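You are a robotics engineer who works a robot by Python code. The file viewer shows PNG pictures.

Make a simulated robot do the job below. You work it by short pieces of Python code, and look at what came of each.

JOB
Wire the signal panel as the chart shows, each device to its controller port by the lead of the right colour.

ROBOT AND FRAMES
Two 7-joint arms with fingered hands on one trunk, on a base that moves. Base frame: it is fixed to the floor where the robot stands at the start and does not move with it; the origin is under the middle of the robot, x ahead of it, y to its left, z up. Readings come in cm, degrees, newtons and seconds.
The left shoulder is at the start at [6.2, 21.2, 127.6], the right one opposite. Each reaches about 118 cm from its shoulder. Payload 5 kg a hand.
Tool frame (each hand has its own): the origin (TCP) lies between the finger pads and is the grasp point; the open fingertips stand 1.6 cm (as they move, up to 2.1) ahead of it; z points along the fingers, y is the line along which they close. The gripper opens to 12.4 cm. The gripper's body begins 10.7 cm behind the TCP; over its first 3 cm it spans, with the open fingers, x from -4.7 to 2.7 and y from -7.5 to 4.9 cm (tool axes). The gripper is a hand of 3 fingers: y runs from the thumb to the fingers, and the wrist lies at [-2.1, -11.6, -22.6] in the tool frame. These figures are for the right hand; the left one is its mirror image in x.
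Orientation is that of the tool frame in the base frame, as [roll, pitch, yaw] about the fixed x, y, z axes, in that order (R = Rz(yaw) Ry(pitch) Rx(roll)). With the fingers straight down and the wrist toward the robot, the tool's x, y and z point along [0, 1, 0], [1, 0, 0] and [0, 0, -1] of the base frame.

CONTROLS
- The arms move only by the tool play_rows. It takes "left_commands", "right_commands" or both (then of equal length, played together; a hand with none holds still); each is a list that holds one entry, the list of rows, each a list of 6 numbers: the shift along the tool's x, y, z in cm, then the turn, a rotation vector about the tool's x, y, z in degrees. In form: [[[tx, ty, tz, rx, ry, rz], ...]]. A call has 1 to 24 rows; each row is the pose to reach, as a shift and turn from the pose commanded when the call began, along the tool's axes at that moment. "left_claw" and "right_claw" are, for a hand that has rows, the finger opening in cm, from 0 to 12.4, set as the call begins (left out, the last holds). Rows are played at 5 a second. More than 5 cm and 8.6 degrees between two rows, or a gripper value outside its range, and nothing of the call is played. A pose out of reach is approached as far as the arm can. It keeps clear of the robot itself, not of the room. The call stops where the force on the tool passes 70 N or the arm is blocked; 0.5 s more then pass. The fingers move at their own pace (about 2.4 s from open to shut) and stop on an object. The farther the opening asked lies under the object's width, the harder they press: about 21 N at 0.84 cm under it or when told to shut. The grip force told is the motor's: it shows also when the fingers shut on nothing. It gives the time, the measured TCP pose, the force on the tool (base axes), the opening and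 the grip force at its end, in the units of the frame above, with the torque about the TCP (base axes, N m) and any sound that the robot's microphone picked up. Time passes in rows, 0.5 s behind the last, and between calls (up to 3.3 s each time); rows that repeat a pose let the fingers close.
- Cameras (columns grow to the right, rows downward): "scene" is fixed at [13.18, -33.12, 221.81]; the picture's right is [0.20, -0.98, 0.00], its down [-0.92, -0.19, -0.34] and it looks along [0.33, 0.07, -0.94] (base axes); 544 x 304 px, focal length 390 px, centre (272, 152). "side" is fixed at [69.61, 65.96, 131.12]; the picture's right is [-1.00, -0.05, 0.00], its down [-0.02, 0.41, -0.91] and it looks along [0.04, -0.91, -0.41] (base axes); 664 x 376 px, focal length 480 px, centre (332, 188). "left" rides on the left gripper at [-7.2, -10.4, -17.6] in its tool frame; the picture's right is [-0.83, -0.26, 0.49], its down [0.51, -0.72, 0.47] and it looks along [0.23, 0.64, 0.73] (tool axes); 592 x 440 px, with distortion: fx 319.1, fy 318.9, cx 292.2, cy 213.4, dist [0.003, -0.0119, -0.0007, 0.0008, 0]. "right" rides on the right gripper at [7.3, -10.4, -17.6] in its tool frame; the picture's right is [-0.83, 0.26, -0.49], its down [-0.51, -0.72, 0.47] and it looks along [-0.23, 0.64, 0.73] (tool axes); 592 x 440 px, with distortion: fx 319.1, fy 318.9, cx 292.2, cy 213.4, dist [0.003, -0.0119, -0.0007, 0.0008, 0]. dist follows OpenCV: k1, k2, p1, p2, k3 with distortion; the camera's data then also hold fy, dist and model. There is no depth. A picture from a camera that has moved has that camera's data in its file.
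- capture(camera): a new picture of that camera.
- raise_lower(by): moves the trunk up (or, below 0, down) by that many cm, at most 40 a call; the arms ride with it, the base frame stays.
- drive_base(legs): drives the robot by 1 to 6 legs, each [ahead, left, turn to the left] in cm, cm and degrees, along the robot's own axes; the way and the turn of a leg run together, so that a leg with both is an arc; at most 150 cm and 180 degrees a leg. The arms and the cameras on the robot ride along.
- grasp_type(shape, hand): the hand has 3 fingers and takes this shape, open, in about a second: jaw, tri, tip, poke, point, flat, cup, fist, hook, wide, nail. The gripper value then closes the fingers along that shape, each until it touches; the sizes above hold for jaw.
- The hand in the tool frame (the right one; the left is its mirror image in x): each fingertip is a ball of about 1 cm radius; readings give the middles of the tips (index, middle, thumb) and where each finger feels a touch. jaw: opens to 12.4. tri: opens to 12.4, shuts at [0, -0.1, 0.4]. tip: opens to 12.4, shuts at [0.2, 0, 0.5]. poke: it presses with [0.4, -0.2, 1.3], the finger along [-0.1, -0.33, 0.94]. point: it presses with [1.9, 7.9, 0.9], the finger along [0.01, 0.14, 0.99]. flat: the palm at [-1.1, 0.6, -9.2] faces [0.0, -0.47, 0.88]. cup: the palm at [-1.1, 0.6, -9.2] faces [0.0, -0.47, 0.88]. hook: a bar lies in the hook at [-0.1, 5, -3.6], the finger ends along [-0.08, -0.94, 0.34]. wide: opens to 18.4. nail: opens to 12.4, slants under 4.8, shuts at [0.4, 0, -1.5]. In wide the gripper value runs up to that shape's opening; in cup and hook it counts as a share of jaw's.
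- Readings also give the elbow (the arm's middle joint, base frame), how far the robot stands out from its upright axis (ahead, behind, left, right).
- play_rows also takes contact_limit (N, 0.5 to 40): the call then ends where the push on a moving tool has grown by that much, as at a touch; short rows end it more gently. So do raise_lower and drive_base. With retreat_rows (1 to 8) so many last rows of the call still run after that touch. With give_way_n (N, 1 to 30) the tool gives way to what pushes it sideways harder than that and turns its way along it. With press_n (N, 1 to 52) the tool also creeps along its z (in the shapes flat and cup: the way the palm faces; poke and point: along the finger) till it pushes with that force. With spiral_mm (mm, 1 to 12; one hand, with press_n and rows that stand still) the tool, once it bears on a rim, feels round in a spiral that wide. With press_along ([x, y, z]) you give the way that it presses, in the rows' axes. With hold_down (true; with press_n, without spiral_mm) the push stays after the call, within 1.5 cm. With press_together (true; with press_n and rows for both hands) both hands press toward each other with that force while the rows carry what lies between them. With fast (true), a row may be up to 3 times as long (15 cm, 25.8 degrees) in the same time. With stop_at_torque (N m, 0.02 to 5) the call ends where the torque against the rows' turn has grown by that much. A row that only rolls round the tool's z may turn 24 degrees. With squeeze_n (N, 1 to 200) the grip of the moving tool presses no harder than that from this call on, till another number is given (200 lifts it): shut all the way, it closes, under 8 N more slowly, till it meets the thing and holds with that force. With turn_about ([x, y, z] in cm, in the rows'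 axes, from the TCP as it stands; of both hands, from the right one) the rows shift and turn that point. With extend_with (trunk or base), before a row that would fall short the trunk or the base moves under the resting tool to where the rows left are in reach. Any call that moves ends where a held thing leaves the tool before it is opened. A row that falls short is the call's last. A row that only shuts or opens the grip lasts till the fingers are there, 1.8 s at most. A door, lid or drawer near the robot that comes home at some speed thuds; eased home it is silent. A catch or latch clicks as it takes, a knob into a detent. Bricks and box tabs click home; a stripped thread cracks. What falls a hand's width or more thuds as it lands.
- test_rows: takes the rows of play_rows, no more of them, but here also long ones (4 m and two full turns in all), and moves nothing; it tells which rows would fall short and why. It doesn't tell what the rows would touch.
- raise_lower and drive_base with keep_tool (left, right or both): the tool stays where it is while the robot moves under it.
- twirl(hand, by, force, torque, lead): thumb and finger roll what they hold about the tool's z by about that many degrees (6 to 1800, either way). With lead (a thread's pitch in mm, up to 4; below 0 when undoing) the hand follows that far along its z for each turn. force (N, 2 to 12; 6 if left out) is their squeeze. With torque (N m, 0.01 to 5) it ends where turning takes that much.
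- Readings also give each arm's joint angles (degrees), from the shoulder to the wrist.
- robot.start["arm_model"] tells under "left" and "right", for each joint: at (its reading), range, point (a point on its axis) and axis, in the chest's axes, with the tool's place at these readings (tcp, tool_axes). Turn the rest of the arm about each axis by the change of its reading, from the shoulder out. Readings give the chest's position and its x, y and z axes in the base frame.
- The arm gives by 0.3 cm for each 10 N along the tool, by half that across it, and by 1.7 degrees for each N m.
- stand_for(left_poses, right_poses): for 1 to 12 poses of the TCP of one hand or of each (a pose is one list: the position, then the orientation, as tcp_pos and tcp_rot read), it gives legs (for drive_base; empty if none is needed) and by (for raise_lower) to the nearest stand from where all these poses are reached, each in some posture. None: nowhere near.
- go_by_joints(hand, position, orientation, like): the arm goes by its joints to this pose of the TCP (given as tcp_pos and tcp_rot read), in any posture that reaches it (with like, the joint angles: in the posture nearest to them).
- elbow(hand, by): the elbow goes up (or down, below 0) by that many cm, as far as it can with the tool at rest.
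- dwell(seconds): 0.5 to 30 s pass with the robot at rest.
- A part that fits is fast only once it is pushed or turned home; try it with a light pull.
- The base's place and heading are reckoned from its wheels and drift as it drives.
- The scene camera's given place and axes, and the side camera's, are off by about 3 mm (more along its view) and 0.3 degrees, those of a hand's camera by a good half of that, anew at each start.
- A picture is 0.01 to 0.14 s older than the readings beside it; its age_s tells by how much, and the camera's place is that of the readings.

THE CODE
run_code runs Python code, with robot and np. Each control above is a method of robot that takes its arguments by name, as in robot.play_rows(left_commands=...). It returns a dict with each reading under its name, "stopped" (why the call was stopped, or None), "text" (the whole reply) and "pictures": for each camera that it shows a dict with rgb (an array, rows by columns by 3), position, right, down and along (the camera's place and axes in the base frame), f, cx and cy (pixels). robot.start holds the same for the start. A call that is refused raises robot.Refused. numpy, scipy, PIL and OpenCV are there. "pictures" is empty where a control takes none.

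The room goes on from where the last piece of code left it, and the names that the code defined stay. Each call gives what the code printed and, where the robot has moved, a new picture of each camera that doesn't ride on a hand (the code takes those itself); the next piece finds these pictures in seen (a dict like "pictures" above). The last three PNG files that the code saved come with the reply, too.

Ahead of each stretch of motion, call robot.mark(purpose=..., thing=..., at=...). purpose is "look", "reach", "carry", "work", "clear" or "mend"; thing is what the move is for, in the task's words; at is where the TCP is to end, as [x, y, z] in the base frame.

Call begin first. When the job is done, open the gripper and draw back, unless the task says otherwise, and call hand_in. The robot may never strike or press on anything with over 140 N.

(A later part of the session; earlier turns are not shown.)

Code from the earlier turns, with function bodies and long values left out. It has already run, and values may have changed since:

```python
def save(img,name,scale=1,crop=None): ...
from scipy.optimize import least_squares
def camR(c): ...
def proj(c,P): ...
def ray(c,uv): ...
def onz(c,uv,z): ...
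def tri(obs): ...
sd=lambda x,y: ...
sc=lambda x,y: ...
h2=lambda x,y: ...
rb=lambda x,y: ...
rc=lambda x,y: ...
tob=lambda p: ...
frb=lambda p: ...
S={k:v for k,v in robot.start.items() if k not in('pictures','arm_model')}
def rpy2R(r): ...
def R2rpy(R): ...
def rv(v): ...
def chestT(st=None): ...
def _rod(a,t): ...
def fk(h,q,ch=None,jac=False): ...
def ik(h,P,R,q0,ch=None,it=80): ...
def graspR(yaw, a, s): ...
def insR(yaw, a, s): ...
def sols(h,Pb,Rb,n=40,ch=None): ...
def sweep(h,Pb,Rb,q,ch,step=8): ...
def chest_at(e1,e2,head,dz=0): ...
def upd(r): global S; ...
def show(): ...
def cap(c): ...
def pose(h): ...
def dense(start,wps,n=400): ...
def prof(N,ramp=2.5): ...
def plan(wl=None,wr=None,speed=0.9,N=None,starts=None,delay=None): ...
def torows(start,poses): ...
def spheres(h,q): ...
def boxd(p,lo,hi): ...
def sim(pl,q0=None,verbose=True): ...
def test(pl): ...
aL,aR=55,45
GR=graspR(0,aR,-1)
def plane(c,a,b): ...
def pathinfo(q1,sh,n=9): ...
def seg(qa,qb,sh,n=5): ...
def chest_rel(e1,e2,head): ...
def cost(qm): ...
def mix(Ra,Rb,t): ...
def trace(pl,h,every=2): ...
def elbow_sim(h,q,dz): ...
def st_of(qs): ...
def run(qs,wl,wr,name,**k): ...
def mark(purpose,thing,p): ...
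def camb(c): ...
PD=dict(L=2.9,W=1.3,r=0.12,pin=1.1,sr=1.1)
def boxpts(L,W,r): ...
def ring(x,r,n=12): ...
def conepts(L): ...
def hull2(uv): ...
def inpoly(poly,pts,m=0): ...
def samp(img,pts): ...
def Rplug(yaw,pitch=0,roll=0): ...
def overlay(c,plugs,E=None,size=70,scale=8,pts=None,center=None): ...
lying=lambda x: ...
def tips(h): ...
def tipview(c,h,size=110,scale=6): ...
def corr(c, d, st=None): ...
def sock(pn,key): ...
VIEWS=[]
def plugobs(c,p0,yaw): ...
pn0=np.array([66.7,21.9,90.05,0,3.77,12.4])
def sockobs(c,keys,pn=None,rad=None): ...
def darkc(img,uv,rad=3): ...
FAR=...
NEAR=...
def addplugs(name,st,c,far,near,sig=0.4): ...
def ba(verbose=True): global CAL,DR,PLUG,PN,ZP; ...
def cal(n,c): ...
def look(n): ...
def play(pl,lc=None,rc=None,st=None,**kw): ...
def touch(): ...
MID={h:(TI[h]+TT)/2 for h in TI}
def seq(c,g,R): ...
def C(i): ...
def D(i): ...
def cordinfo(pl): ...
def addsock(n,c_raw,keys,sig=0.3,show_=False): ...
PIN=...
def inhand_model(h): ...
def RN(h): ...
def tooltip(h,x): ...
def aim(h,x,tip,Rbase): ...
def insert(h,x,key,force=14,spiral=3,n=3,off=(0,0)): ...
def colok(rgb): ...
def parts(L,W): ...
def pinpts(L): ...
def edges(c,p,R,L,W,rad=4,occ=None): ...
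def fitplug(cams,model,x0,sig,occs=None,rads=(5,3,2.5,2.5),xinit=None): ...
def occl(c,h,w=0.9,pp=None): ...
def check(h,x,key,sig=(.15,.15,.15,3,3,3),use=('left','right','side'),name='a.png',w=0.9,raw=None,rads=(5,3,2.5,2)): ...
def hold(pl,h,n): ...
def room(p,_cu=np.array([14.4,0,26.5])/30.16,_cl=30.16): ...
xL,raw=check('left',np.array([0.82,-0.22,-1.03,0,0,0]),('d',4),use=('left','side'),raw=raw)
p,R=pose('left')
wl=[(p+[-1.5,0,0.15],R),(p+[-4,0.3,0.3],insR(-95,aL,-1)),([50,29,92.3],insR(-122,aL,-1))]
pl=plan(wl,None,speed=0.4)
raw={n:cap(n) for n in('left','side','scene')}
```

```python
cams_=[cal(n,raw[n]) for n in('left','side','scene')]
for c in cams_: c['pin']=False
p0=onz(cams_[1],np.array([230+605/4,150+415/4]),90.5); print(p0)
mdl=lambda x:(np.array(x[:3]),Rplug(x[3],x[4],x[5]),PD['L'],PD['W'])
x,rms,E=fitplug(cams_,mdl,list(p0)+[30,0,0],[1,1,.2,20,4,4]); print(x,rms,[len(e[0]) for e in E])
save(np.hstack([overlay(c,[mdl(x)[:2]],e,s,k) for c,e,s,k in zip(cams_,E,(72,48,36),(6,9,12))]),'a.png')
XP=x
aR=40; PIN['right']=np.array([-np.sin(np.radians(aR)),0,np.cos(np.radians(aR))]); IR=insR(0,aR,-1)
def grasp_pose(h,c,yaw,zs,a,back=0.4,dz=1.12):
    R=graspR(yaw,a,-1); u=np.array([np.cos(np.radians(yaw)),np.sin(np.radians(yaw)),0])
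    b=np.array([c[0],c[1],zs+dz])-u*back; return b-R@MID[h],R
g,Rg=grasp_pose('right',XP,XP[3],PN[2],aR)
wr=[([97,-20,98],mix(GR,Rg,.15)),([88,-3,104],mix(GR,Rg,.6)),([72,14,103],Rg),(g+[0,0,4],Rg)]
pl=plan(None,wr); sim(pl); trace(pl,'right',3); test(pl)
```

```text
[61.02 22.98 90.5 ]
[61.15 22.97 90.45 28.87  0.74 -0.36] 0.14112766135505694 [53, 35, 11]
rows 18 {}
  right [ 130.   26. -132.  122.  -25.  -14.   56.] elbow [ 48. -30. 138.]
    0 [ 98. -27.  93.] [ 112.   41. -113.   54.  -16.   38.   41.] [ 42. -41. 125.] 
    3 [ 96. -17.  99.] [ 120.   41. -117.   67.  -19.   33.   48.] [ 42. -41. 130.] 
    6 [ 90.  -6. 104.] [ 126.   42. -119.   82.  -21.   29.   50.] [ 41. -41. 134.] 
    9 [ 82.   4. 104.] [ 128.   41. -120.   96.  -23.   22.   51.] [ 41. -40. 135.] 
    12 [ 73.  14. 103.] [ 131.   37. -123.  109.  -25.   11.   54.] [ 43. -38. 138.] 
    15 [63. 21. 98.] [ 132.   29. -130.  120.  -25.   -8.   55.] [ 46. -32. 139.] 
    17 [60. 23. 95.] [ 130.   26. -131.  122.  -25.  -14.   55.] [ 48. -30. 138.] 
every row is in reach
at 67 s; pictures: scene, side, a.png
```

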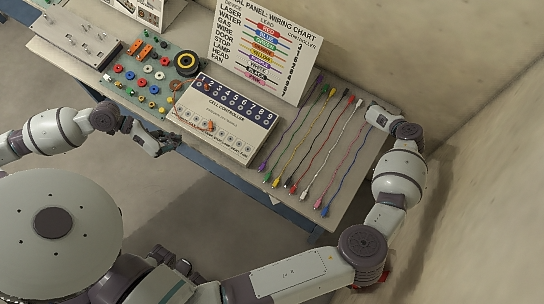

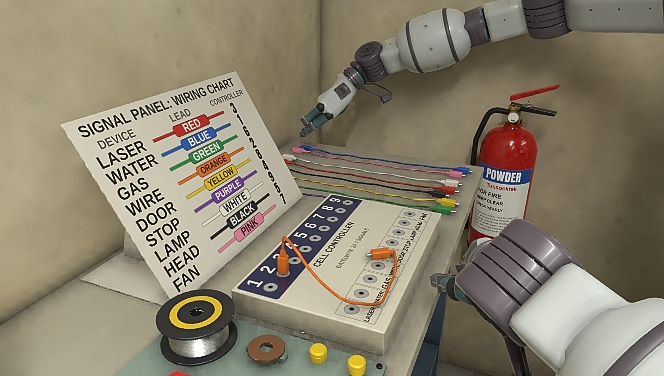

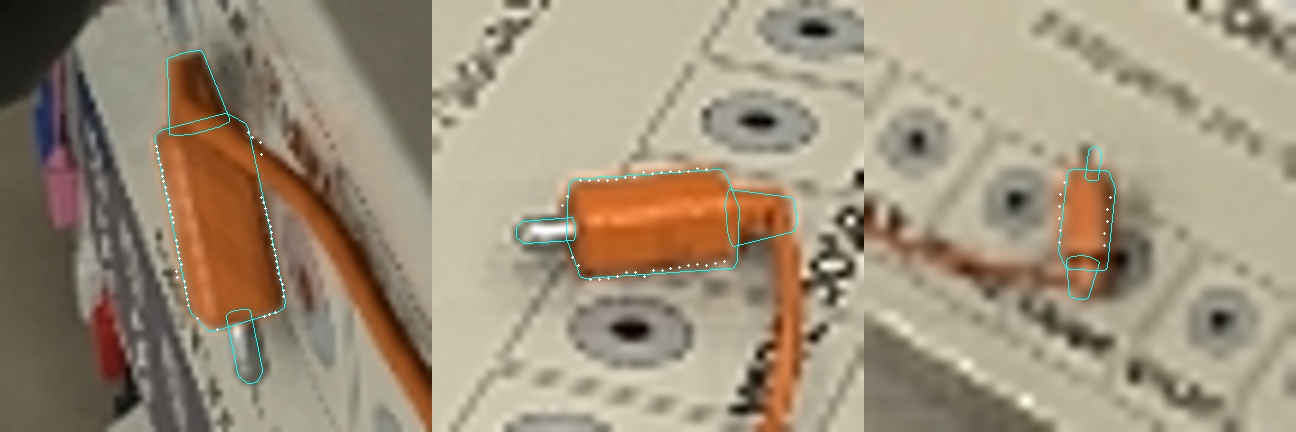

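```python
mark('mend','orange plug lying on the panel',g)
r=play(pl); show()
raw={n:cap(n) for n in('right','left','side')}; cams_=[cal(n,raw[n]) for n in raw]
for c in cams_: c['pin']=False
x,rms,E=fitplug(cams_[:1],mdl,[61.15,22.97,90.46,28.9,0,0],[.5,.5,.01,10,.1,.1],{0:occl(cams_[0],'right',2.2)}); print('R only',x,rms,[len(e[0]) for e in E])
save(overlay(cams_[0],[mdl(x)[:2]],E[0],100,6,pts=[D(i) for i in range(1,8)]),'a.png'); save(raw['right']['rgb'],'b.png',2)
```

```text
left tcp [50.05 28.95 92.28] q [   3.   61.    2.  136.   98.  -45. -116.] elbow [  7.  75. 105.] wrist [ 41.  48. 107.] F [-0.53 -0.3  -0.3 ] w 0.0 g 20.7
right tcp [60.58 22.7  95.42] q [ 131.   26. -131.  122.  -24.  -14.   55.] elbow [ 48. -30. 138.] wrist [ 52.   5. 111.] F [0.67 0.78 0.1 ] w 2.2 g 0.0
R only [61.39 23.4  90.46 29.44  0.01  0.  ] 0.5942826044544329 [64]
at 71 s; pictures: scene, side, a.png, b.png
```

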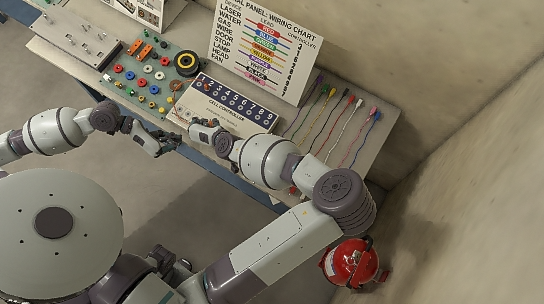

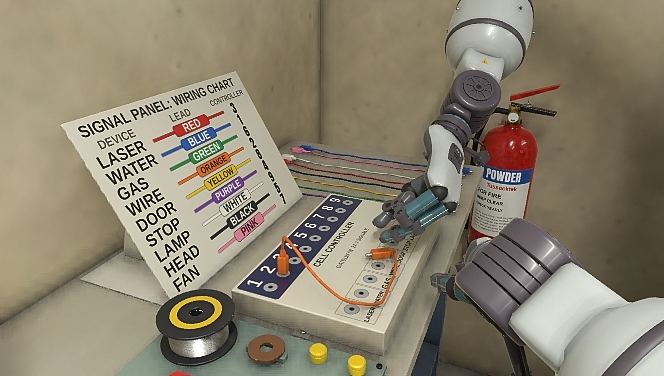

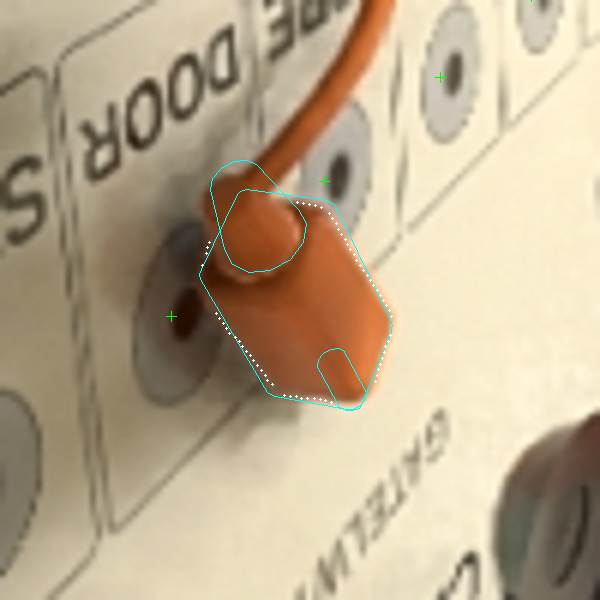

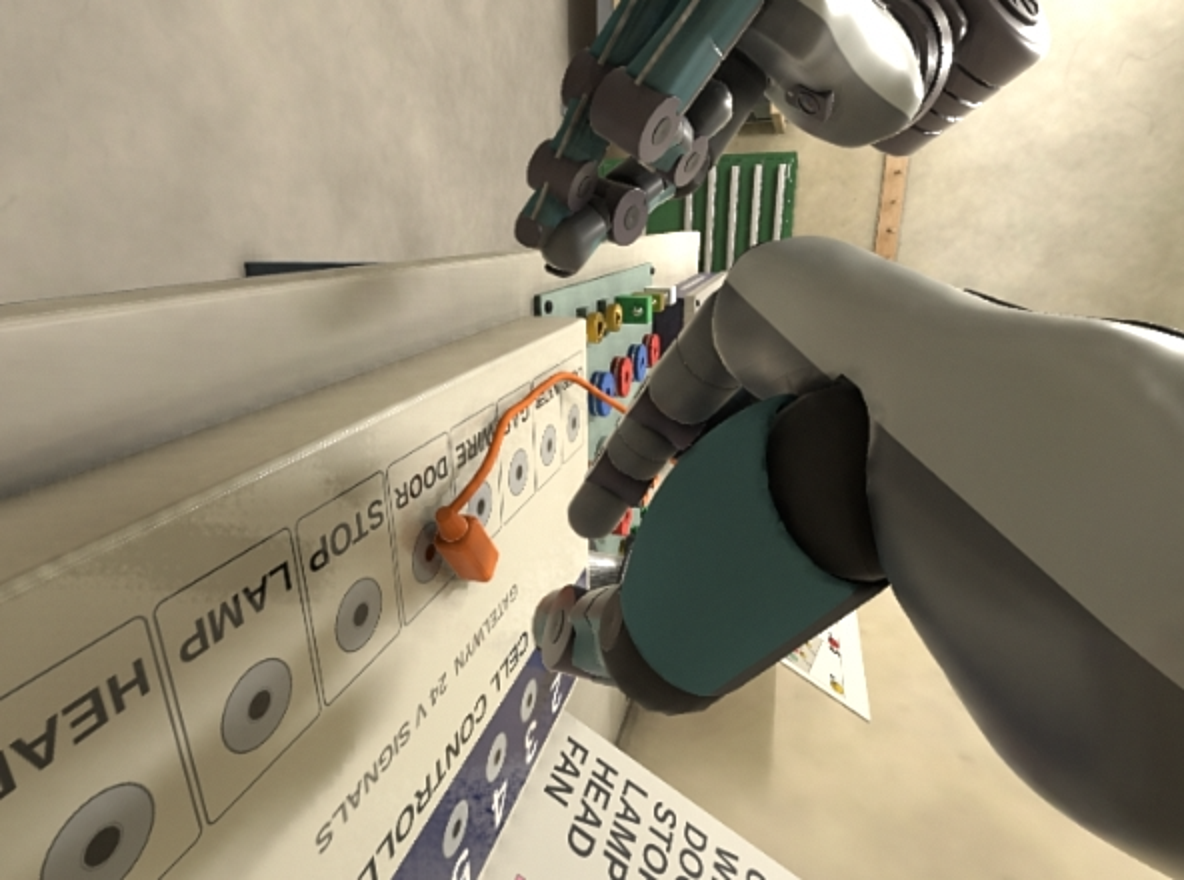

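```python
addsock('right',raw['right'],[('d',i) for i in (2,3,6,7,8)]+[('c',3),('c',4),('c',5)],0.4)
addsock('left',raw['left'],[('d',3)],0.7)
def ba(verbose=True,pv=(.03,.03,.03,.06,.06,.06),zprior=(90.0,.07,86.66,.07)):
    global CAL,PN,PLUG,ZP,DR,VOFF
    pk=sorted({k for v in VIEWS for k in v[3] if k[0] in'FN'}); cn=['left','right','side','scene']
    p0=np.array([(FAR if k[0]=='F' else NEAR)[k[1]] for k in pk]).ravel()
    x0=np.r_[np.zeros(24),np.zeros(3),pn0,86.45,p0,np.zeros(6*len(VIEWS))]; nb=34+len(p0)
    sg=np.r_[[.17]*12,[.3,.3,.5,.3,.3,.3]*2,[1,1,.7],[5]*7,[5]*len(p0),list(pv)*len(VIEWS)]
    if zprior: x0[29],sg[29],x0[33],sg[33]=zprior
    def res(x):
        o=[(x-x0)/sg]; P={k:np.r_[x[34+2*i:36+2*i],x[33]] for i,k in enumerate(pk)}
        for j,(n,st,c,ob,s) in enumerate(VIEWS):
            if not ob: continue
            i=cn.index(n); cc=corr(c,x[6*i:6*i+6]+x[nb+6*j:nb+6*j+6],x[24:27] if st==0 else None)
            o.append(((proj(cc,[P[k] if k in P else sock(x[27:33],k) for k in ob])-np.array(list(ob.values())))/s).ravel())
        return np.concatenate(o)
    s=least_squares(res,x0,loss='soft_l1',f_scale=2); x=s.x; sd_=np.sqrt(np.diag(np.linalg.inv(s.jac.T@s.jac)))
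    CAL={n:x[6*i:6*i+6] for i,n in enumerate(cn)}; DR=x[24:27]; PN=x[27:33]; ZP=x[33]; PLUG={k:x[34+2*i:36+2*i] for i,k in enumerate(pk)}; VOFF=x[nb:].reshape(-1,6)
    if verbose: print('cost',round(s.cost,1),'rms',np.sqrt(np.mean(s.fun[len(x):]**2)).round(2),CAL,'drift',DR,'\npanel',PN.round(3).tolist(),sd_[27:33],'zplug',ZP.round(2),sd_[33].round(2))
ba(zprior=None); ba()
for v,o in zip(VIEWS,VOFF): print(v[0],v[1],len(v[3]),o)
```

```text
right {'d2': [2.3, -0.7], 'd3': [2.3, -0.6], 'd6': [2.7, -0.2], 'd7': [2.6, 0.3], 'd8': [2.3, 1.3], 'c3': [-2.2, -1.0], 'c4': [-0.9, -1.0], 'c5': [2.6, -0.1]}
left {'d3': [0.0, -2.0]}
cost 65.9 rms 0.96 {'left': array([ 0.1 , -0.24, -0.08,  0.06,  0.11,  0.03]), 'right': array([-0.18,  0.05,  0.13, -0.04,  0.04, -0.05]), 'side': array([-0.18,  0.05, -0.23, -0.01, -0.01, -0.13]), 'scene': array([-0.04,  0.01, -0.28,  0.09, -0.09,  0.04])} drift [-0.04 -0.22 -0.23] 
panel [66.925, 21.582, 89.922, -0.356, 3.802, 12.503] [0.03 0.04 0.06 0.08 0.01 0.02] zplug 86.42 0.08
cost 68.3 rms 0.98 {'left': array([ 0.06, -0.24, -0.09,  0.08,  0.14,  0.03]), 'right': array([-0.14,  0.04,  0.14, -0.04,  0.04, -0.01]), 'side': array([-0.2 ,  0.02, -0.21,  0.02,  0.01, -0.13]), 'scene': array([-0.04, -0.  , -0.25,  0.09, -0.09,  0.06])} drift [-0.05 -0.2  -0.22] 
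panel [66.907, 21.586, 89.963, -0.368, 3.8, 12.498] [0.03 0.04 0.05 0.07 0.01 0.02] zplug 86.55 0.06
side 0 18 [-0.   -0.   -0.    0.02 -0.02 -0.01]
scene 0 17 [ 0.   -0.   -0.    0.02  0.   -0.01]
left 0 15 [ 0.01  0.   -0.01 -0.01  0.03  0.02]
left 1 4 [ 0.   -0.01  0.    0.05  0.01  0.  ]
left 1 4 [-0.   -0.    0.    0.01 -0.01 -0.01]
right 1 1 [-0.02 -0.01 -0.01  0.03 -0.04  0.01]
right 1 3 [ 0.03  0.01  0.01 -0.02  0.06 -0.01]
right 0 7 [ 0.   -0.01  0.    0.04  0.    0.02]
left 1 1 [ 0.01 -0.01  0.01  0.03  0.01 -0.01]
scene 0 10 [-0.    0.    0.   -0.02 -0.    0.01]
side 0 3 [ 0.    0.    0.   -0.02  0.02  0.01]
left 1 13 [ 0.02 -0.01  0.   -0.01  0.05  0.01]
right 1 1 [-0.01  0.02 -0.   -0.03 -0.01  0.01]
left 1 6 [-0.03  0.01 -0.   -0.02 -0.07 -0.02]
right 1 8 [-0.01 -0.    0.01 -0.02 -0.   -0.04]
left 1 1 [-0.01  0.02 -0.01 -0.03 -0.01  0.01]
at 71 s; pictures: none, as the robot has not moved
```

```python
for k in(('c',3),('c',4)): VIEWS[-2][3].pop(k,None)
ba()
cams_=[cal(n,raw[n]) for n in raw]
for c in cams_: c['pin']=False
mdl2=lambda x:(np.array(x[:3]),Rplug(x[3]),x[4],x[5])
x,rms,E=fitplug(cams_,mdl2,[61.15,22.97,90.6,28.9,2.84,1.3],[.5,.5,.2,10,.2,.2],{i:occl(c,'right',2.2,np.array([61.15,22.97,90.6])) for i,c in enumerate(cams_)}); print(x,rms,[len(e[0]) for e in E])
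XP=x; g,Rg=grasp_pose('right',XP,XP[3],PN[2],aR,back=0.45,dz=1.05)
pl=plan(None,[(g+[0,0,1.0],Rg),(g,Rg)],N=6); pl['right']+=[pl['right'][-1]]
r=play(pl); show(); touch(); print('cmd',g,'ball z',(pose('right')[0]+pose('right')[1]@MID['right']))
cr_=look('right'); save(tipview(cr_,'right',110,6),'a.png')
```

```text
cost 38.3 rms 0.6 {'left': array([ 0.05, -0.21, -0.11,  0.1 ,  0.13,  0.05]), 'right': array([-0.06,  0.08,  0.19,  0.02, -0.1 ,  0.14]), 'side': array([-0.21,  0.01, -0.25,  0.01,  0.02, -0.11]), 'scene': array([-0.05, -0.  , -0.24,  0.1 , -0.1 ,  0.07])} drift [-0.04 -0.22 -0.22] 
panel [66.903, 21.607, 89.983, -0.393, 3.799, 12.5] [0.03 0.04 0.04 0.08 0.01 0.02] zplug 86.57 0.06
[61.2  23.14 90.62 30.16  2.7   1.28] 0.35239962382952555 [62, 50, 34]
left tcp [50.04 28.95 92.27] q [   3.   61.    2.  136.   98.  -45. -116.] elbow [  7.  75. 105.] wrist [ 41.  48. 107.] F [-0.14  0.38 -0.3 ] w 0.0 g 20.7
right tcp [60.37 22.91 91.53] q [ 125.   26. -130.  120.  -27.  -13.   53.] elbow [ 49. -30. 134.] wrist [ 52.   5. 108.] F [ 0.98 -0.07  3.2 ] w 2.27 g 0.0
   left_torque: [-0.02, -0.02, 0.02]
   left_fingertips: [[-0.48, 0.01, 0.31], [1.29, -0.26, -7.07], [0.44, -0.7, 0.18]]
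   right_torque: [0.09, -0.05, 0.0]
   right_fingertips: [[0.2, 2.0, 0.45], [-1.31, -0.52, -5.71], [0.01, -2.22, 0.3]]
   right_touch: [[0.67, 2.29, 1.64], -, -]
cmd [60.46 22.85 91.41] ball z [60.73 22.97 91.15]
at 73 s; pictures: scene, side, a.png
```

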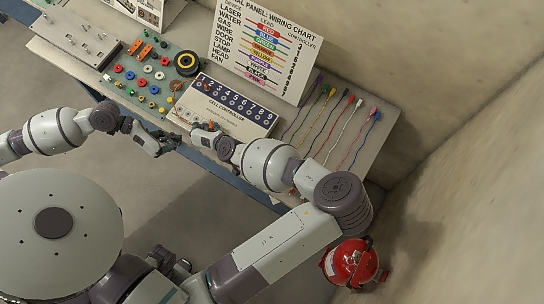

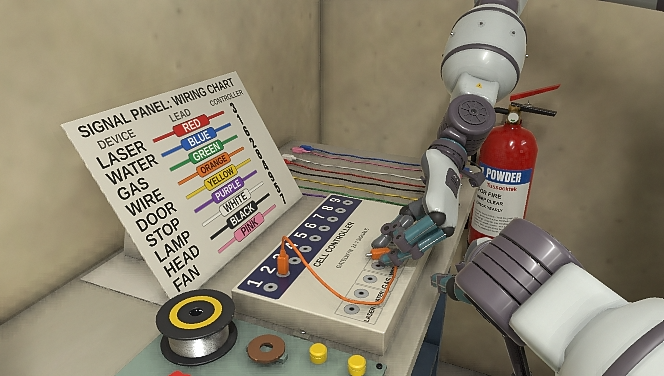

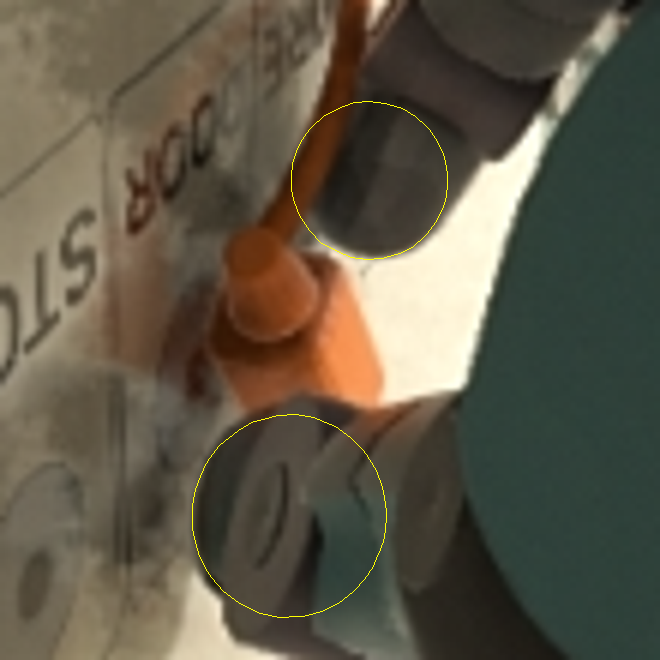

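```python
r=play({'right':[(g,Rg)]*5},rc=0,st={'right':(g,Rg)}); show(); touch()
xR0=np.array([0.75,0.0,-0.92,0,0,0])
xR,raw=check('right',xR0,('d',4),sig=(.4,.2,.3,5,5,5),use=('right','left','side'))
tg=aim('right',xR,D(4)+[0,0,1.5],IR); p,R=pose('right')
wr=[(p+[0,0,2],R),(p+[0,0.7,5],mix(R,IR,.45)),(tg[0]+[0,0,1.5],tg[1]),tg]
pl=plan(None,wr,speed=0.8); sim(pl); trace(pl,'right',3); test(pl)
```

```text
left tcp [50.   28.96 92.29] q [   3.   61.    2.  136.   98.  -45. -116.] elbow [  7.  75. 105.] wrist [ 41.  48. 107.] F [-0.14 -0.48 -0.3 ] w 0.0 g 21.0
right tcp [60.28 23.18 91.63] q [ 125.   26. -130.  120.  -27.  -13.   52.] elbow [ 48. -31. 134.] wrist [ 52.   5. 108.] F [-0.89  2.44  5.  ] w 0.64 g 21.5
   left_torque: [0.03, 0.01, -0.06]
   left_fingertips: [[-0.48, 0.01, 0.31], [1.29, -0.26, -7.07], [0.44, -0.7, 0.18]]
   right_torque: [0.14, -0.03, 0.03]
   right_fingertips: [[0.19, 1.72, 0.58], [-1.19, -0.48, -6.77], [-0.06, -1.21, 0.31]]
   right_touch: [[0.17, 1.29, 0.89], -, [0.1, -0.42, 0.27]]
right x [ 0.45  0.36 -0.89  3.3   4.35 -3.19] rms 0.31 n [20, 20, 23] axis [ 0.89  0.45 -0.07] tip-sock [ 1.95 -0.63  0.58]
rows 23 {}
  right [ 102.   32. -101.  125.   22.  -58.  121.] elbow [ 46. -34. 118.]
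    0 [60. 23. 93.] [ 127.   26. -130.  120.  -26.  -13.   53.] [ 48. -30. 135.] 
    3 [60. 23. 96.] [ 127.   28. -127.  122.  -17.  -16.   61.] [ 47. -32. 135.] 
    6 [60. 24. 96.] [ 124.   30. -123.  123.   -9.  -21.   70.] [ 47. -33. 133.] 
    9 [60. 24. 97.] [ 120.   32. -119.  124.   -1.  -27.   79.] [ 47. -34. 130.] 
    12 [60. 24. 97.] [ 116.   33. -114.  125.    6.  -35.   89.] [ 46. -35. 127.] 
    15 [60. 24. 97.] [ 111.   33. -109.  126.   12.  -44.   99.] [ 46. -35. 124.] 
    18 [60. 24. 96.] [ 107.   32. -104.  126.   19.  -52.  111.] [ 46. -35. 121.] 
    21 [60. 25. 95.] [ 103.   32. -100.  125.   23.  -59.  121.] [ 46. -34. 119.] 
    22 [60. 25. 94.] [ 102.   32. -101.  125.   22.  -58.  121.] [ 46. -34. 118.] 
every row is in reach
at 75 s; pictures: scene, side, a.png
```

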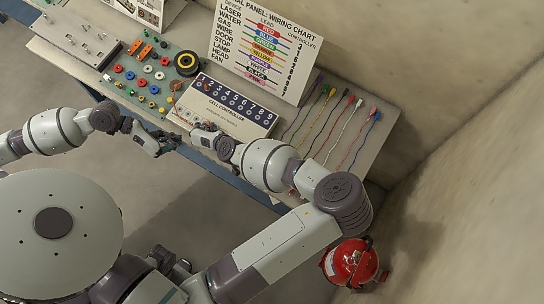

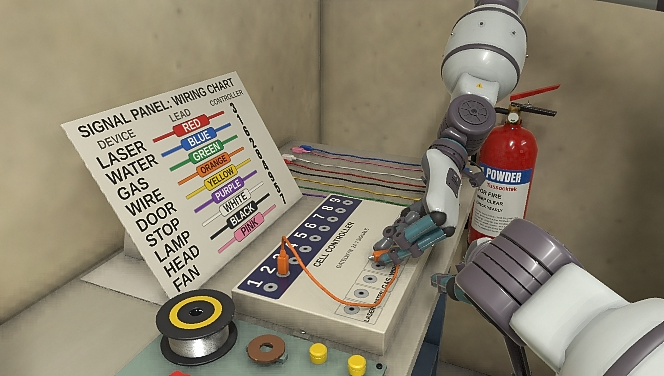

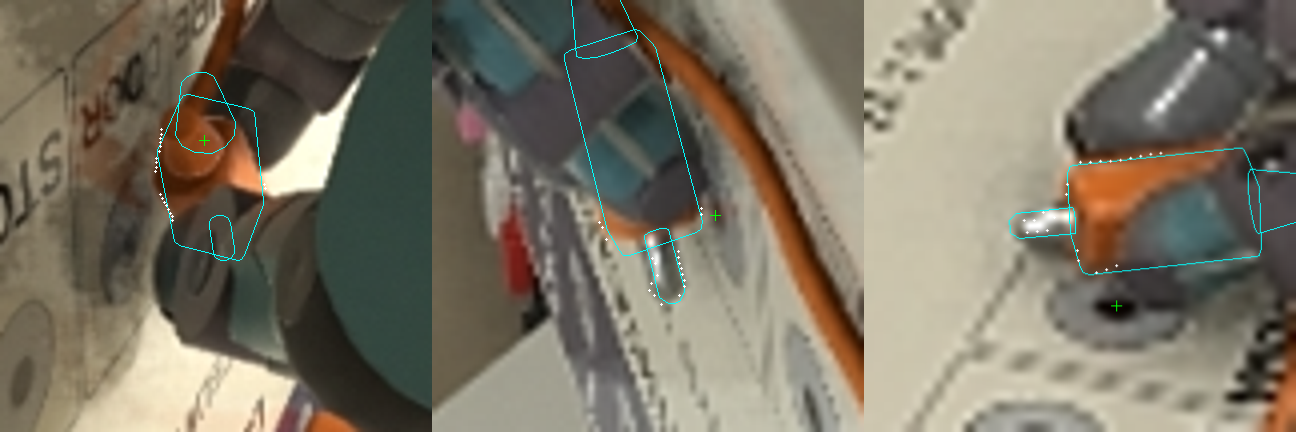

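```python
p,R=pose('right'); mark('mend','orange plug to WIRE',p+[0,0,3])
r=play(plan(None,[(p+[0,0.2,3],R)],N=4)); show(); touch()
xR,raw=check('right',np.array([0.45,0.1,-0.89,0,0,5]),('d',4),sig=(.4,.3,.3,10,10,10),use=('right','left','side'))
save(tipview(cal('right',raw['right']),'right',110,6),'b.png')
```

```text
left tcp [50.06 28.95 92.27] q [   3.   61.    2.  136.   98.  -45. -116.] elbow [  7.  75. 105.] wrist [ 41.  48. 107.] F [-0.26 -0.74  0.2 ] w 0.0 g 21.1
right tcp [60.45 23.07 94.42] q [ 129.   26. -131.  121.  -24.  -13.   53.] elbow [ 48. -30. 137.] wrist [ 52.   5. 111.] F [ 0.03 -0.09 -0.4 ] w 0.47 g 9.3
   left_torque: [0.01, -0.03, -0.02]
   left_fingertips: [[-0.48, 0.01, 0.31], [1.29, -0.26, -7.07], [0.44, -0.7, 0.18]]
   right_torque: [-0.02, -0.01, 0.03]
   right_fingertips: [[0.19, 1.72, 0.58], [-1.23, -0.27, -7.11], [0.06, -1.29, 0.39]]
   right_touch: [[0.11, 0.96, 0.75], -, [0.17, -0.5, 0.34]]
right x [ 0.42  0.4  -0.9  -6.7   3.29  0.82] rms 0.31 n [20, 27, 22] axis [ 0.86  0.51 -0.06] tip-sock [ 2.02 -0.6   3.39]
at 76 s; pictures: scene, side, a.png, b.png
```

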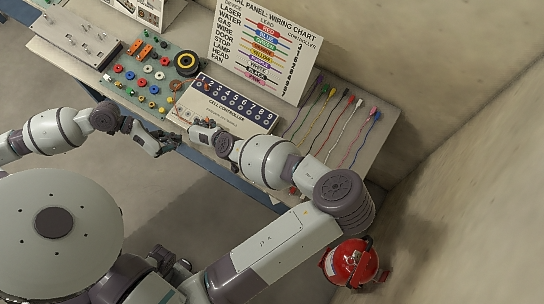

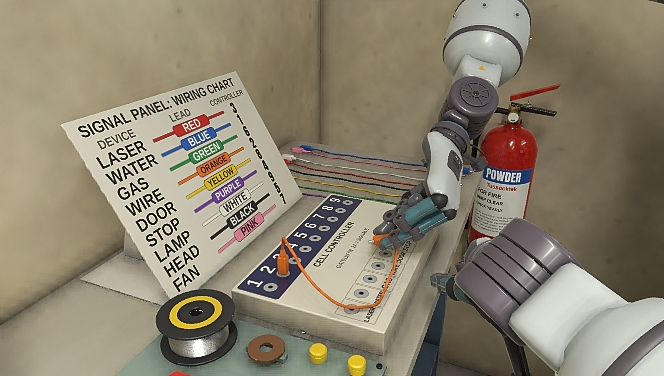

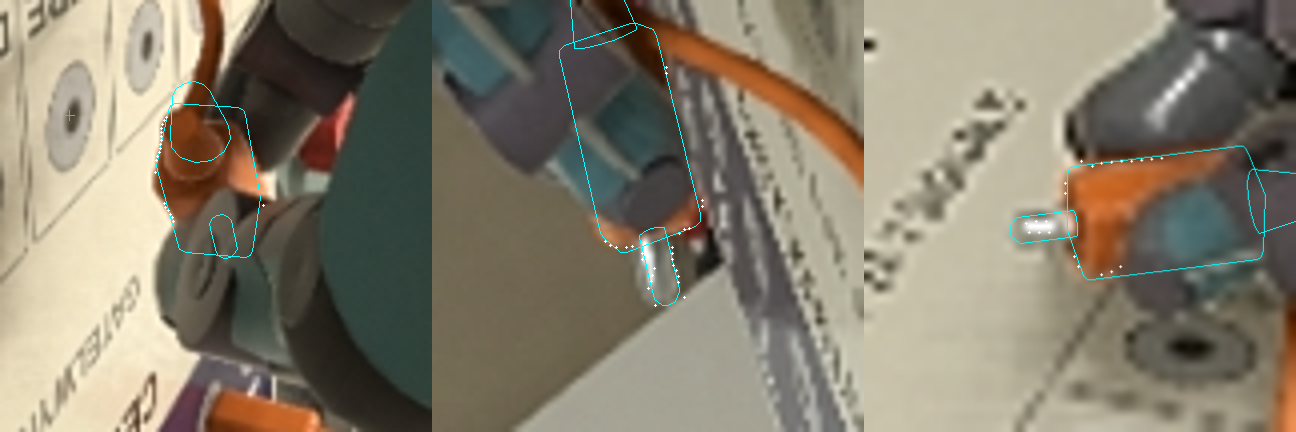

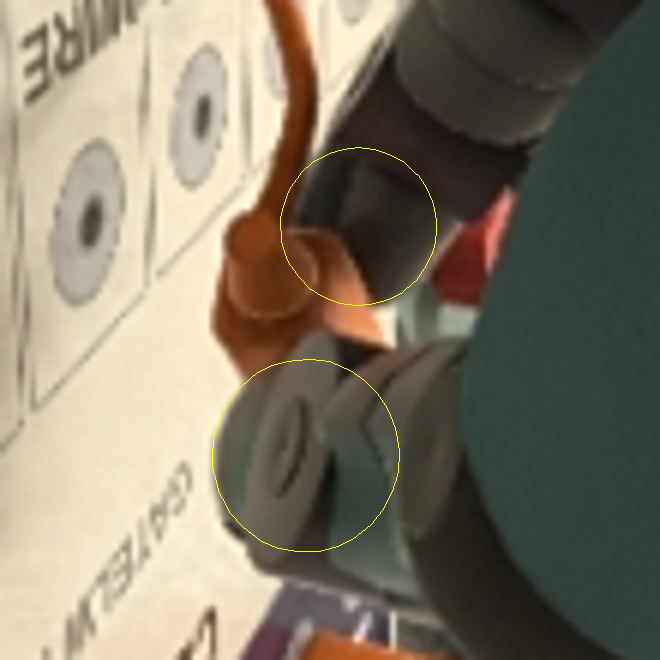

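```python
xR=np.array([0.45,0.25,-0.9,0,3,3.])
tg=aim('right',xR,D(4)+[0,0,1.0],IR); p,R=pose('right')
wr=[(p+[0,0.7,1.5],mix(R,IR,.5)),(tg[0]+[0,0,1.0],mix(R,tg[1],.93)),tg]
pl=plan(None,wr,speed=0.9); sim(pl)
mark('mend','orange plug to WIRE',tg[0])
r=play(pl); show(); touch()
xR,raw=check('right',xR,('d',4),sig=(.4,.3,.3,8,8,8),use=('right','left','side'))
save(raw['side']['rgb'],'b.png',4,(230,150,490,350)); save(raw['right']['rgb'],'c.png',2)
```

```text
rows 21 {}
  right [ 103.   32. -101.  123.   29.  -54.  121.] elbow [ 46. -34. 119.]
left tcp [50.05 28.97 92.27] q [   3.   61.    1.  136.   98.  -45. -116.] elbow [  7.  75. 105.] wrist [ 41.  48. 107.] F [0.55 0.52 0.6 ] w 0.0 g 21.0
right tcp [60.38 24.68 93.7 ] q [ 104.   32. -102.  123.   29.  -54.  122.] elbow [ 46. -34. 120.] wrist [ 50.   9. 111.] F [ 0.6   0.11 -0.3 ] w 0.59 g 9.3
   left_torque: [0.01, 0.04, -0.01]
   left_fingertips: [[-0.48, 0.01, 0.31], [1.29, -0.26, -7.07], [0.44, -0.7, 0.18]]
   right_torque: [0.01, 0.0, 0.01]
   right_fingertips: [[0.19, 1.66, 0.55], [-1.23, -0.27, -7.11], [0.06, -1.29, 0.39]]
   right_touch: [[0.11, 1.05, 0.63], -, [0.14, -0.54, 0.35]]
right x [ 0.43  0.32 -0.83 -0.04  2.97  3.03] rms 0.35 n [15, 63, 34] axis [-0.  0. -1.] tip-sock [-0.01  0.05  0.81]
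at 80 s; pictures: scene, side, a.png, b.png, c.png
```

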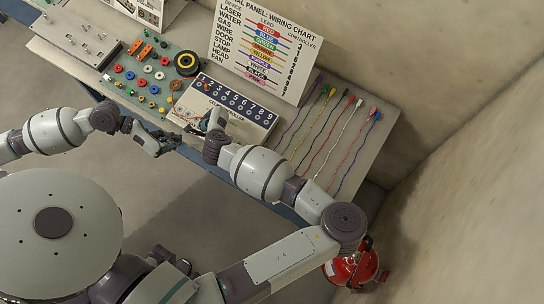

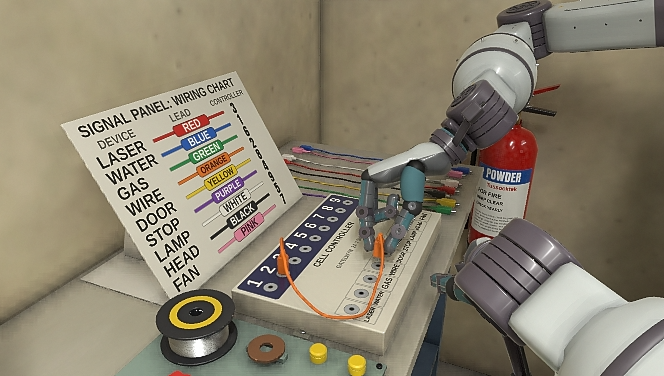

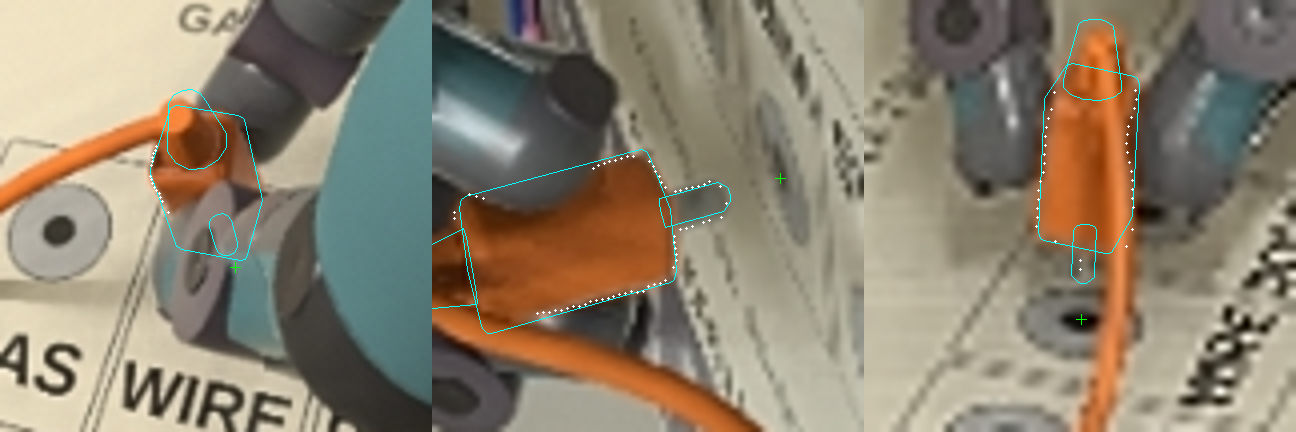

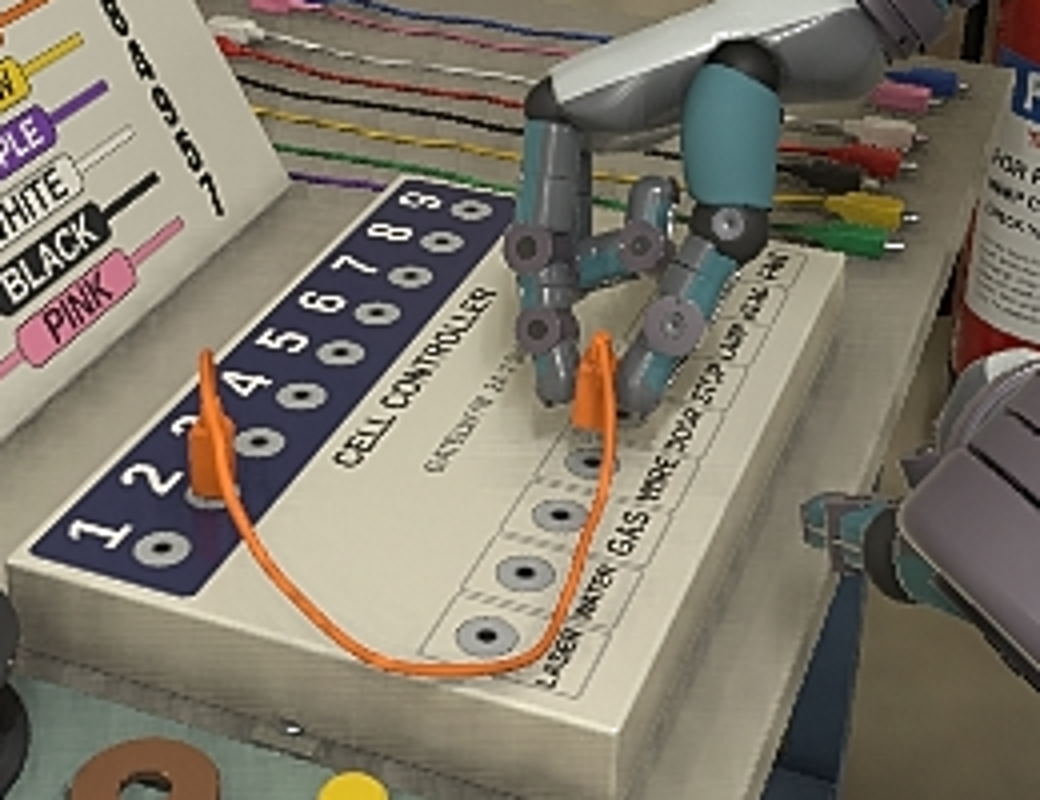

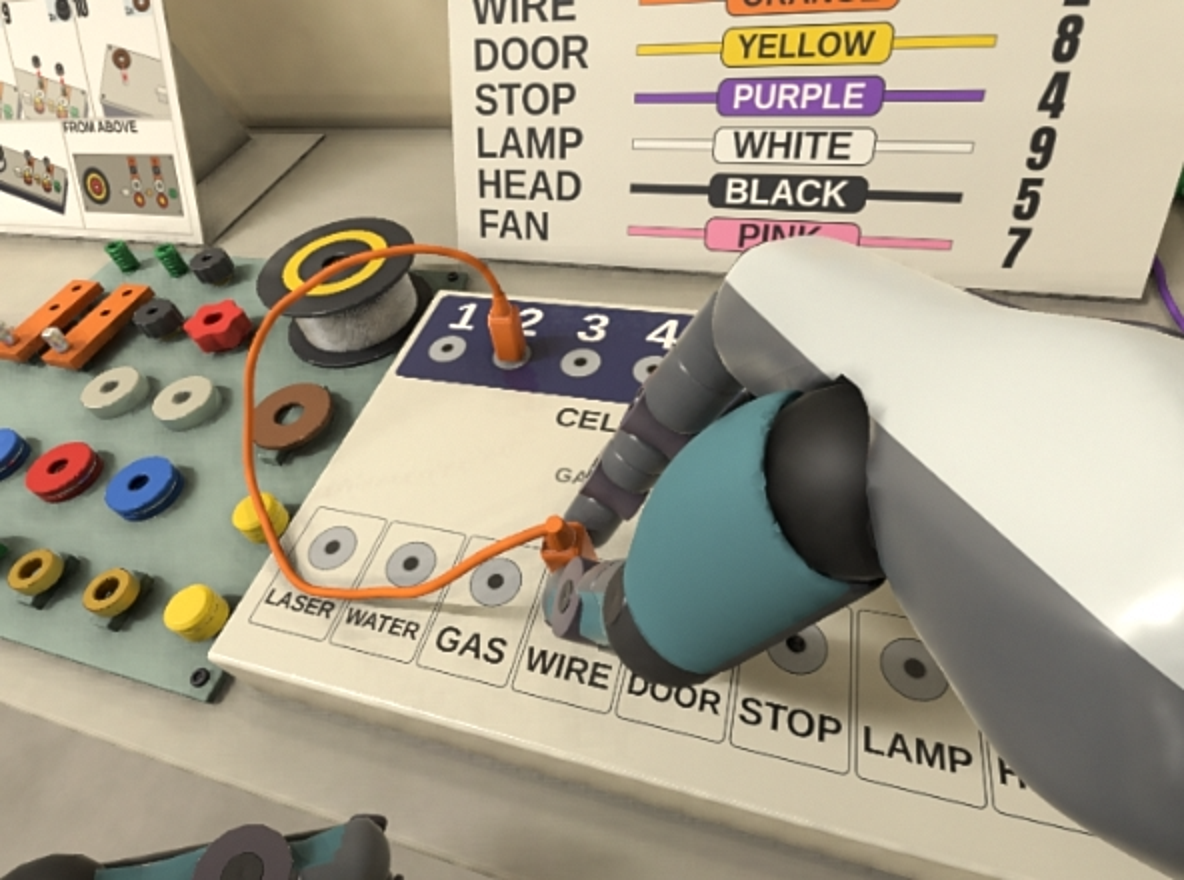

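```python
tg=aim('right',xR,D(4)+[0,0,0.35],insR(30,aR,-1))
pl=plan(None,[tg],speed=0.8); sim(pl)
r=play(pl); show()
xR,raw=check('right',xR,('d',4),sig=(.2,.2,.2,4,4,4),use=('right','left','side'))
save(raw['side']['rgb'],'b.png',4,(230,150,490,350))
```

```text
rows 7 {}
  right [ 122.   27. -122.  111.   61.  -15.   84.] elbow [ 48. -31. 132.]
left tcp [50.04 28.96 92.25] q [   3.   61.    1.  136.   98.  -45. -116.] elbow [  7.  75. 105.] wrist [ 41.  48. 107.] F [-0.5  -0.08 -0.6 ] w 0.0 g 20.7
right tcp [60.78 24.78 93.42] q [ 122.   27. -121.  111.   61.  -15.   85.] elbow [ 49. -31. 132.] wrist [ 59.   6. 110.] F [ 0.55 -0.33 -1.1 ] w 0.54 g 9.6
right x [ 0.55  0.29 -0.67 -8.5   2.3   3.26] rms 0.25 n [20, 75, 19] axis [ 0.01 -0.   -1.  ] tip-sock [0.02 0.02 0.42]
at 82 s; pictures: scene, side, a.png, b.png
```

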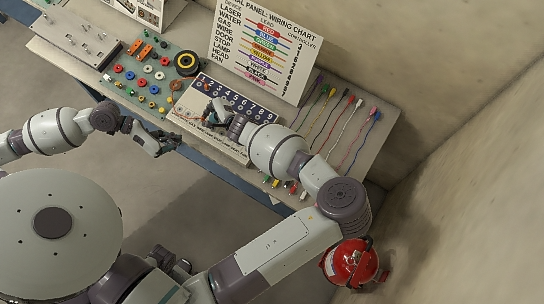

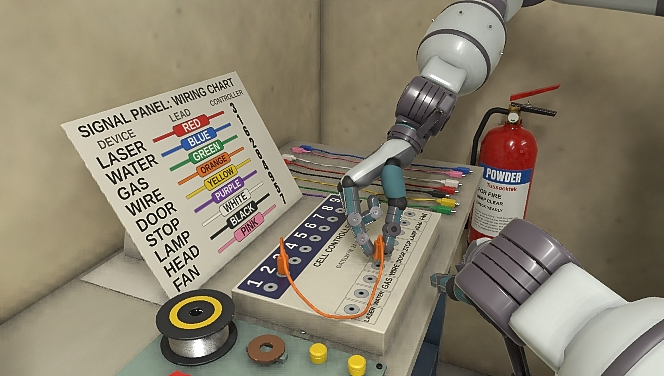

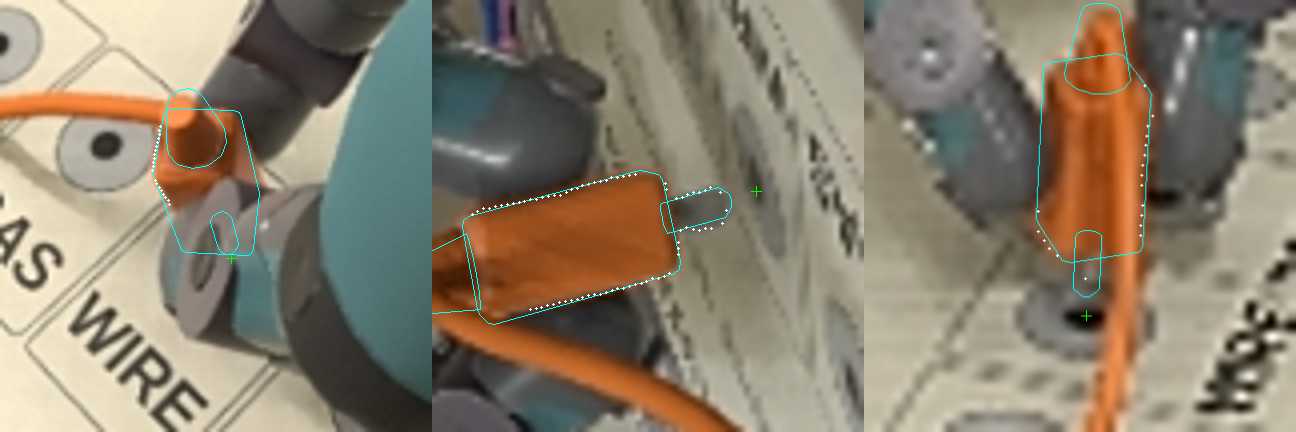

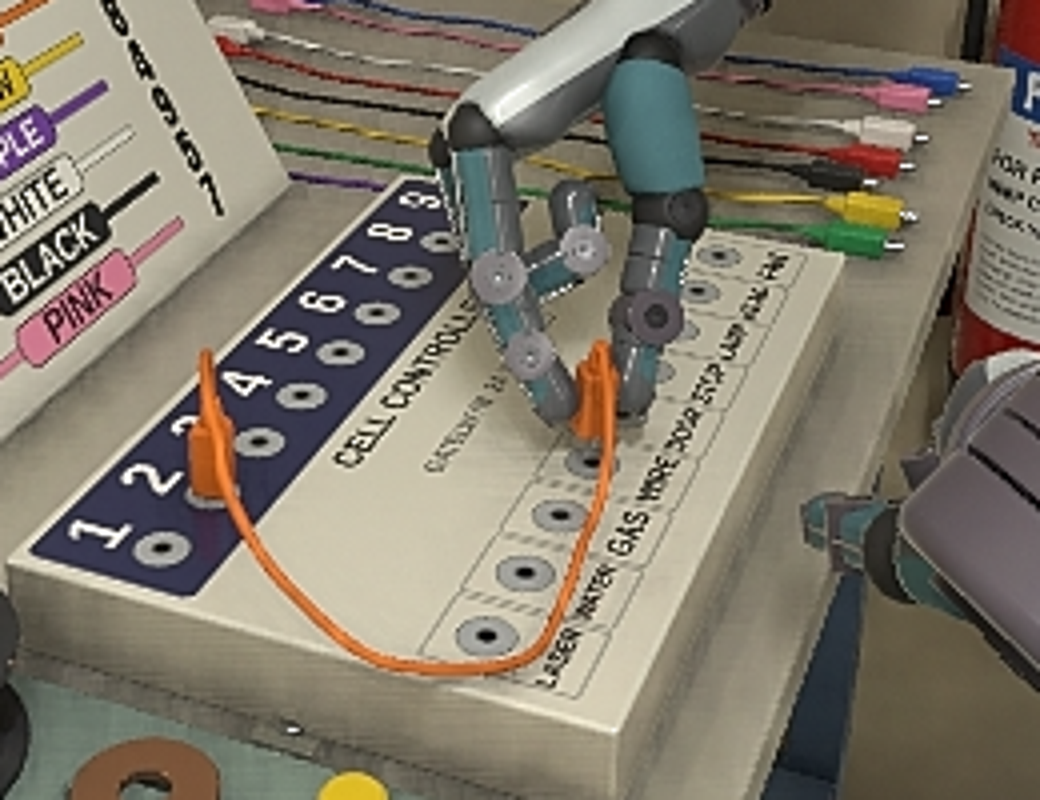

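```python
def feed(h,x,key,depth=0.3,lim=3,off=(0,0)):
    p,R=pose(h); t,ax=tooltip(h,x); tip=p+R@t; d=sock(PN,key)-tip; d[:2]+=off; dz=d[2]-depth; n=max(3,int(np.ceil(-dz/0.2)))
    pl={h:[(p+np.array([d[0]*min(1,(i+1)/1.5),d[1]*min(1,(i+1)/1.5),dz*(i+1)/n]),R) for i in range(n)]}
    r=play(pl,contact_limit=lim); p,R=pose(h); print('tip-sock',p+R@t-sock(PN,key),'F',tob(S[h+'_wrist_force']),'g',S[h+'_finger_force']); return r
mark('work','orange plug into WIRE',pose('right')[0]-[0,0,1.4])
r=feed('right',xR,('d',4),0.35)
xR2,raw=check('right',xR,('d',4),sig=(.2,.2,.2,6,6,6),use=('right','left','side'))
```

```text
NOTE stopped in row 4 (right hand): the force on the tool changed by as much as was asked; the commanded pose now lies on the row's line, as far along as the tool got ["stopped in row 4 (right hand): the force on the tool changed by as much as was asked; the commanded pose now lies on the row's line, as far along as the tool got"]
tip-sock [-0.06 -0.16 -0.45] F [ 0.25  0.2  -0.3 ] g 16.4
right x [ 0.36  0.25 -0.88 -9.04  2.33  3.26] rms 0.29 n [21, 75, 22] axis [ 0. -0. -1.] tip-sock [-0.2   0.02 -0.27]
at 84 s; pictures: scene, side, a.png
```

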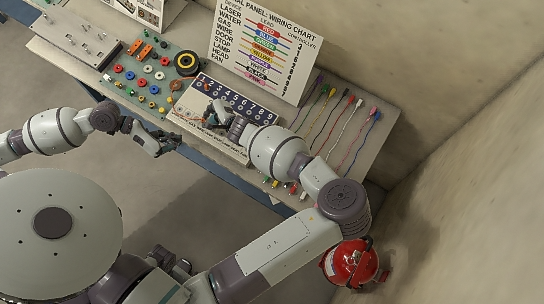

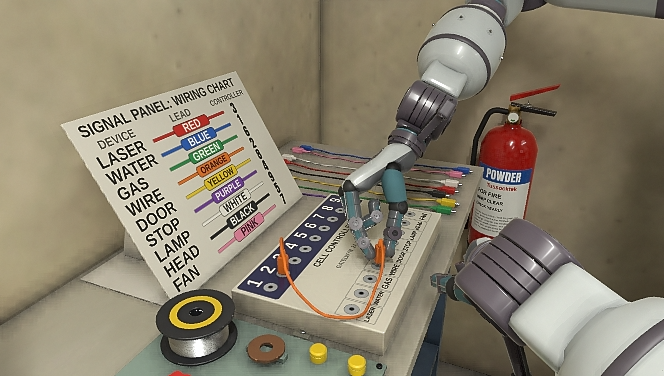

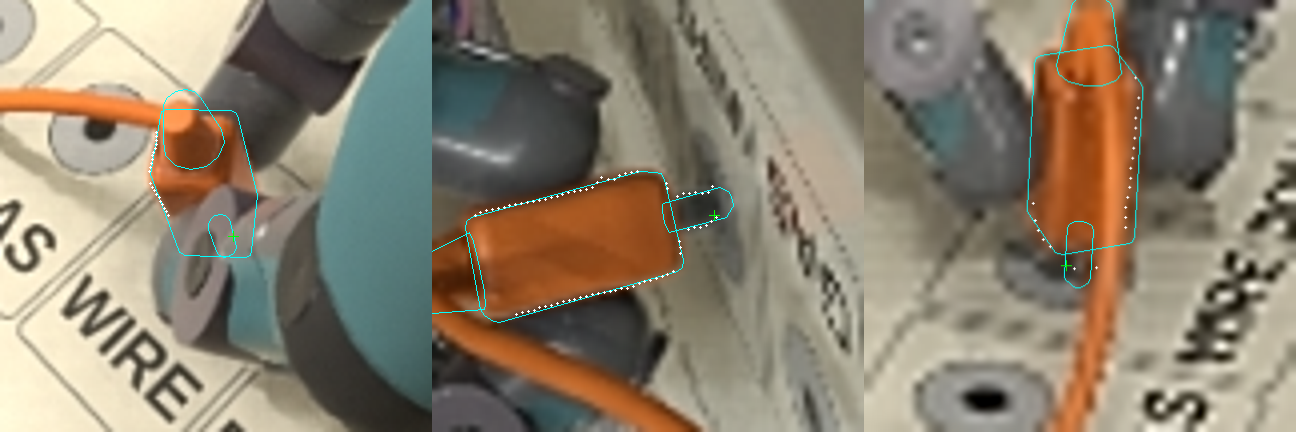

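```python
xm=(xR+xR2)/2
r=insert('right',xm,('d',4),force=13,spiral=2); touch()
xR3,raw=check('right',xR2,('d',4),sig=(.2,.2,.2,6,6,6),use=('right','left','side'))
```

```text
['time_s: 87.7', 'the right tool went since the first touch: [0.01, -0.23, -0.79]', 'heard: snap', 'stopped in row 3 (right hand): it sank and bears again, or is held from two sides; the commanded pose is now the measured one'] stopped in row 3 (right hand): it sank and bears again, or is held from two sides; the commanded pose is now the measured one
tip-sock [ 0.11 -0.13 -1.25] F [-0.99 -0.79  2.8 ] g 20.4
   left_torque: [-0.01, 0.01, -0.04]
   left_fingertips: [[-0.48, 0.01, 0.31], [1.29, -0.26, -7.07], [0.44, -0.7, 0.18]]
   right_torque: [-0.02, 0.02, 0.02]
   right_fingertips: [[0.64, 1.62, 0.67], [-1.23, -0.27, -7.11], [0.24, -1.22, 0.26]]
   right_touch: [[0.47, 0.85, 0.62], -, [0.43, -0.37, 0.38]]
right x [  0.19   0.21  -0.95 -16.32  -0.39   2.66] rms 0.19 n [21, 66, 19] axis [ 0.   -0.01 -1.  ] tip-sock [ 0.01 -0.1  -0.98]
at 88 s; pictures: scene, side, a.png
```

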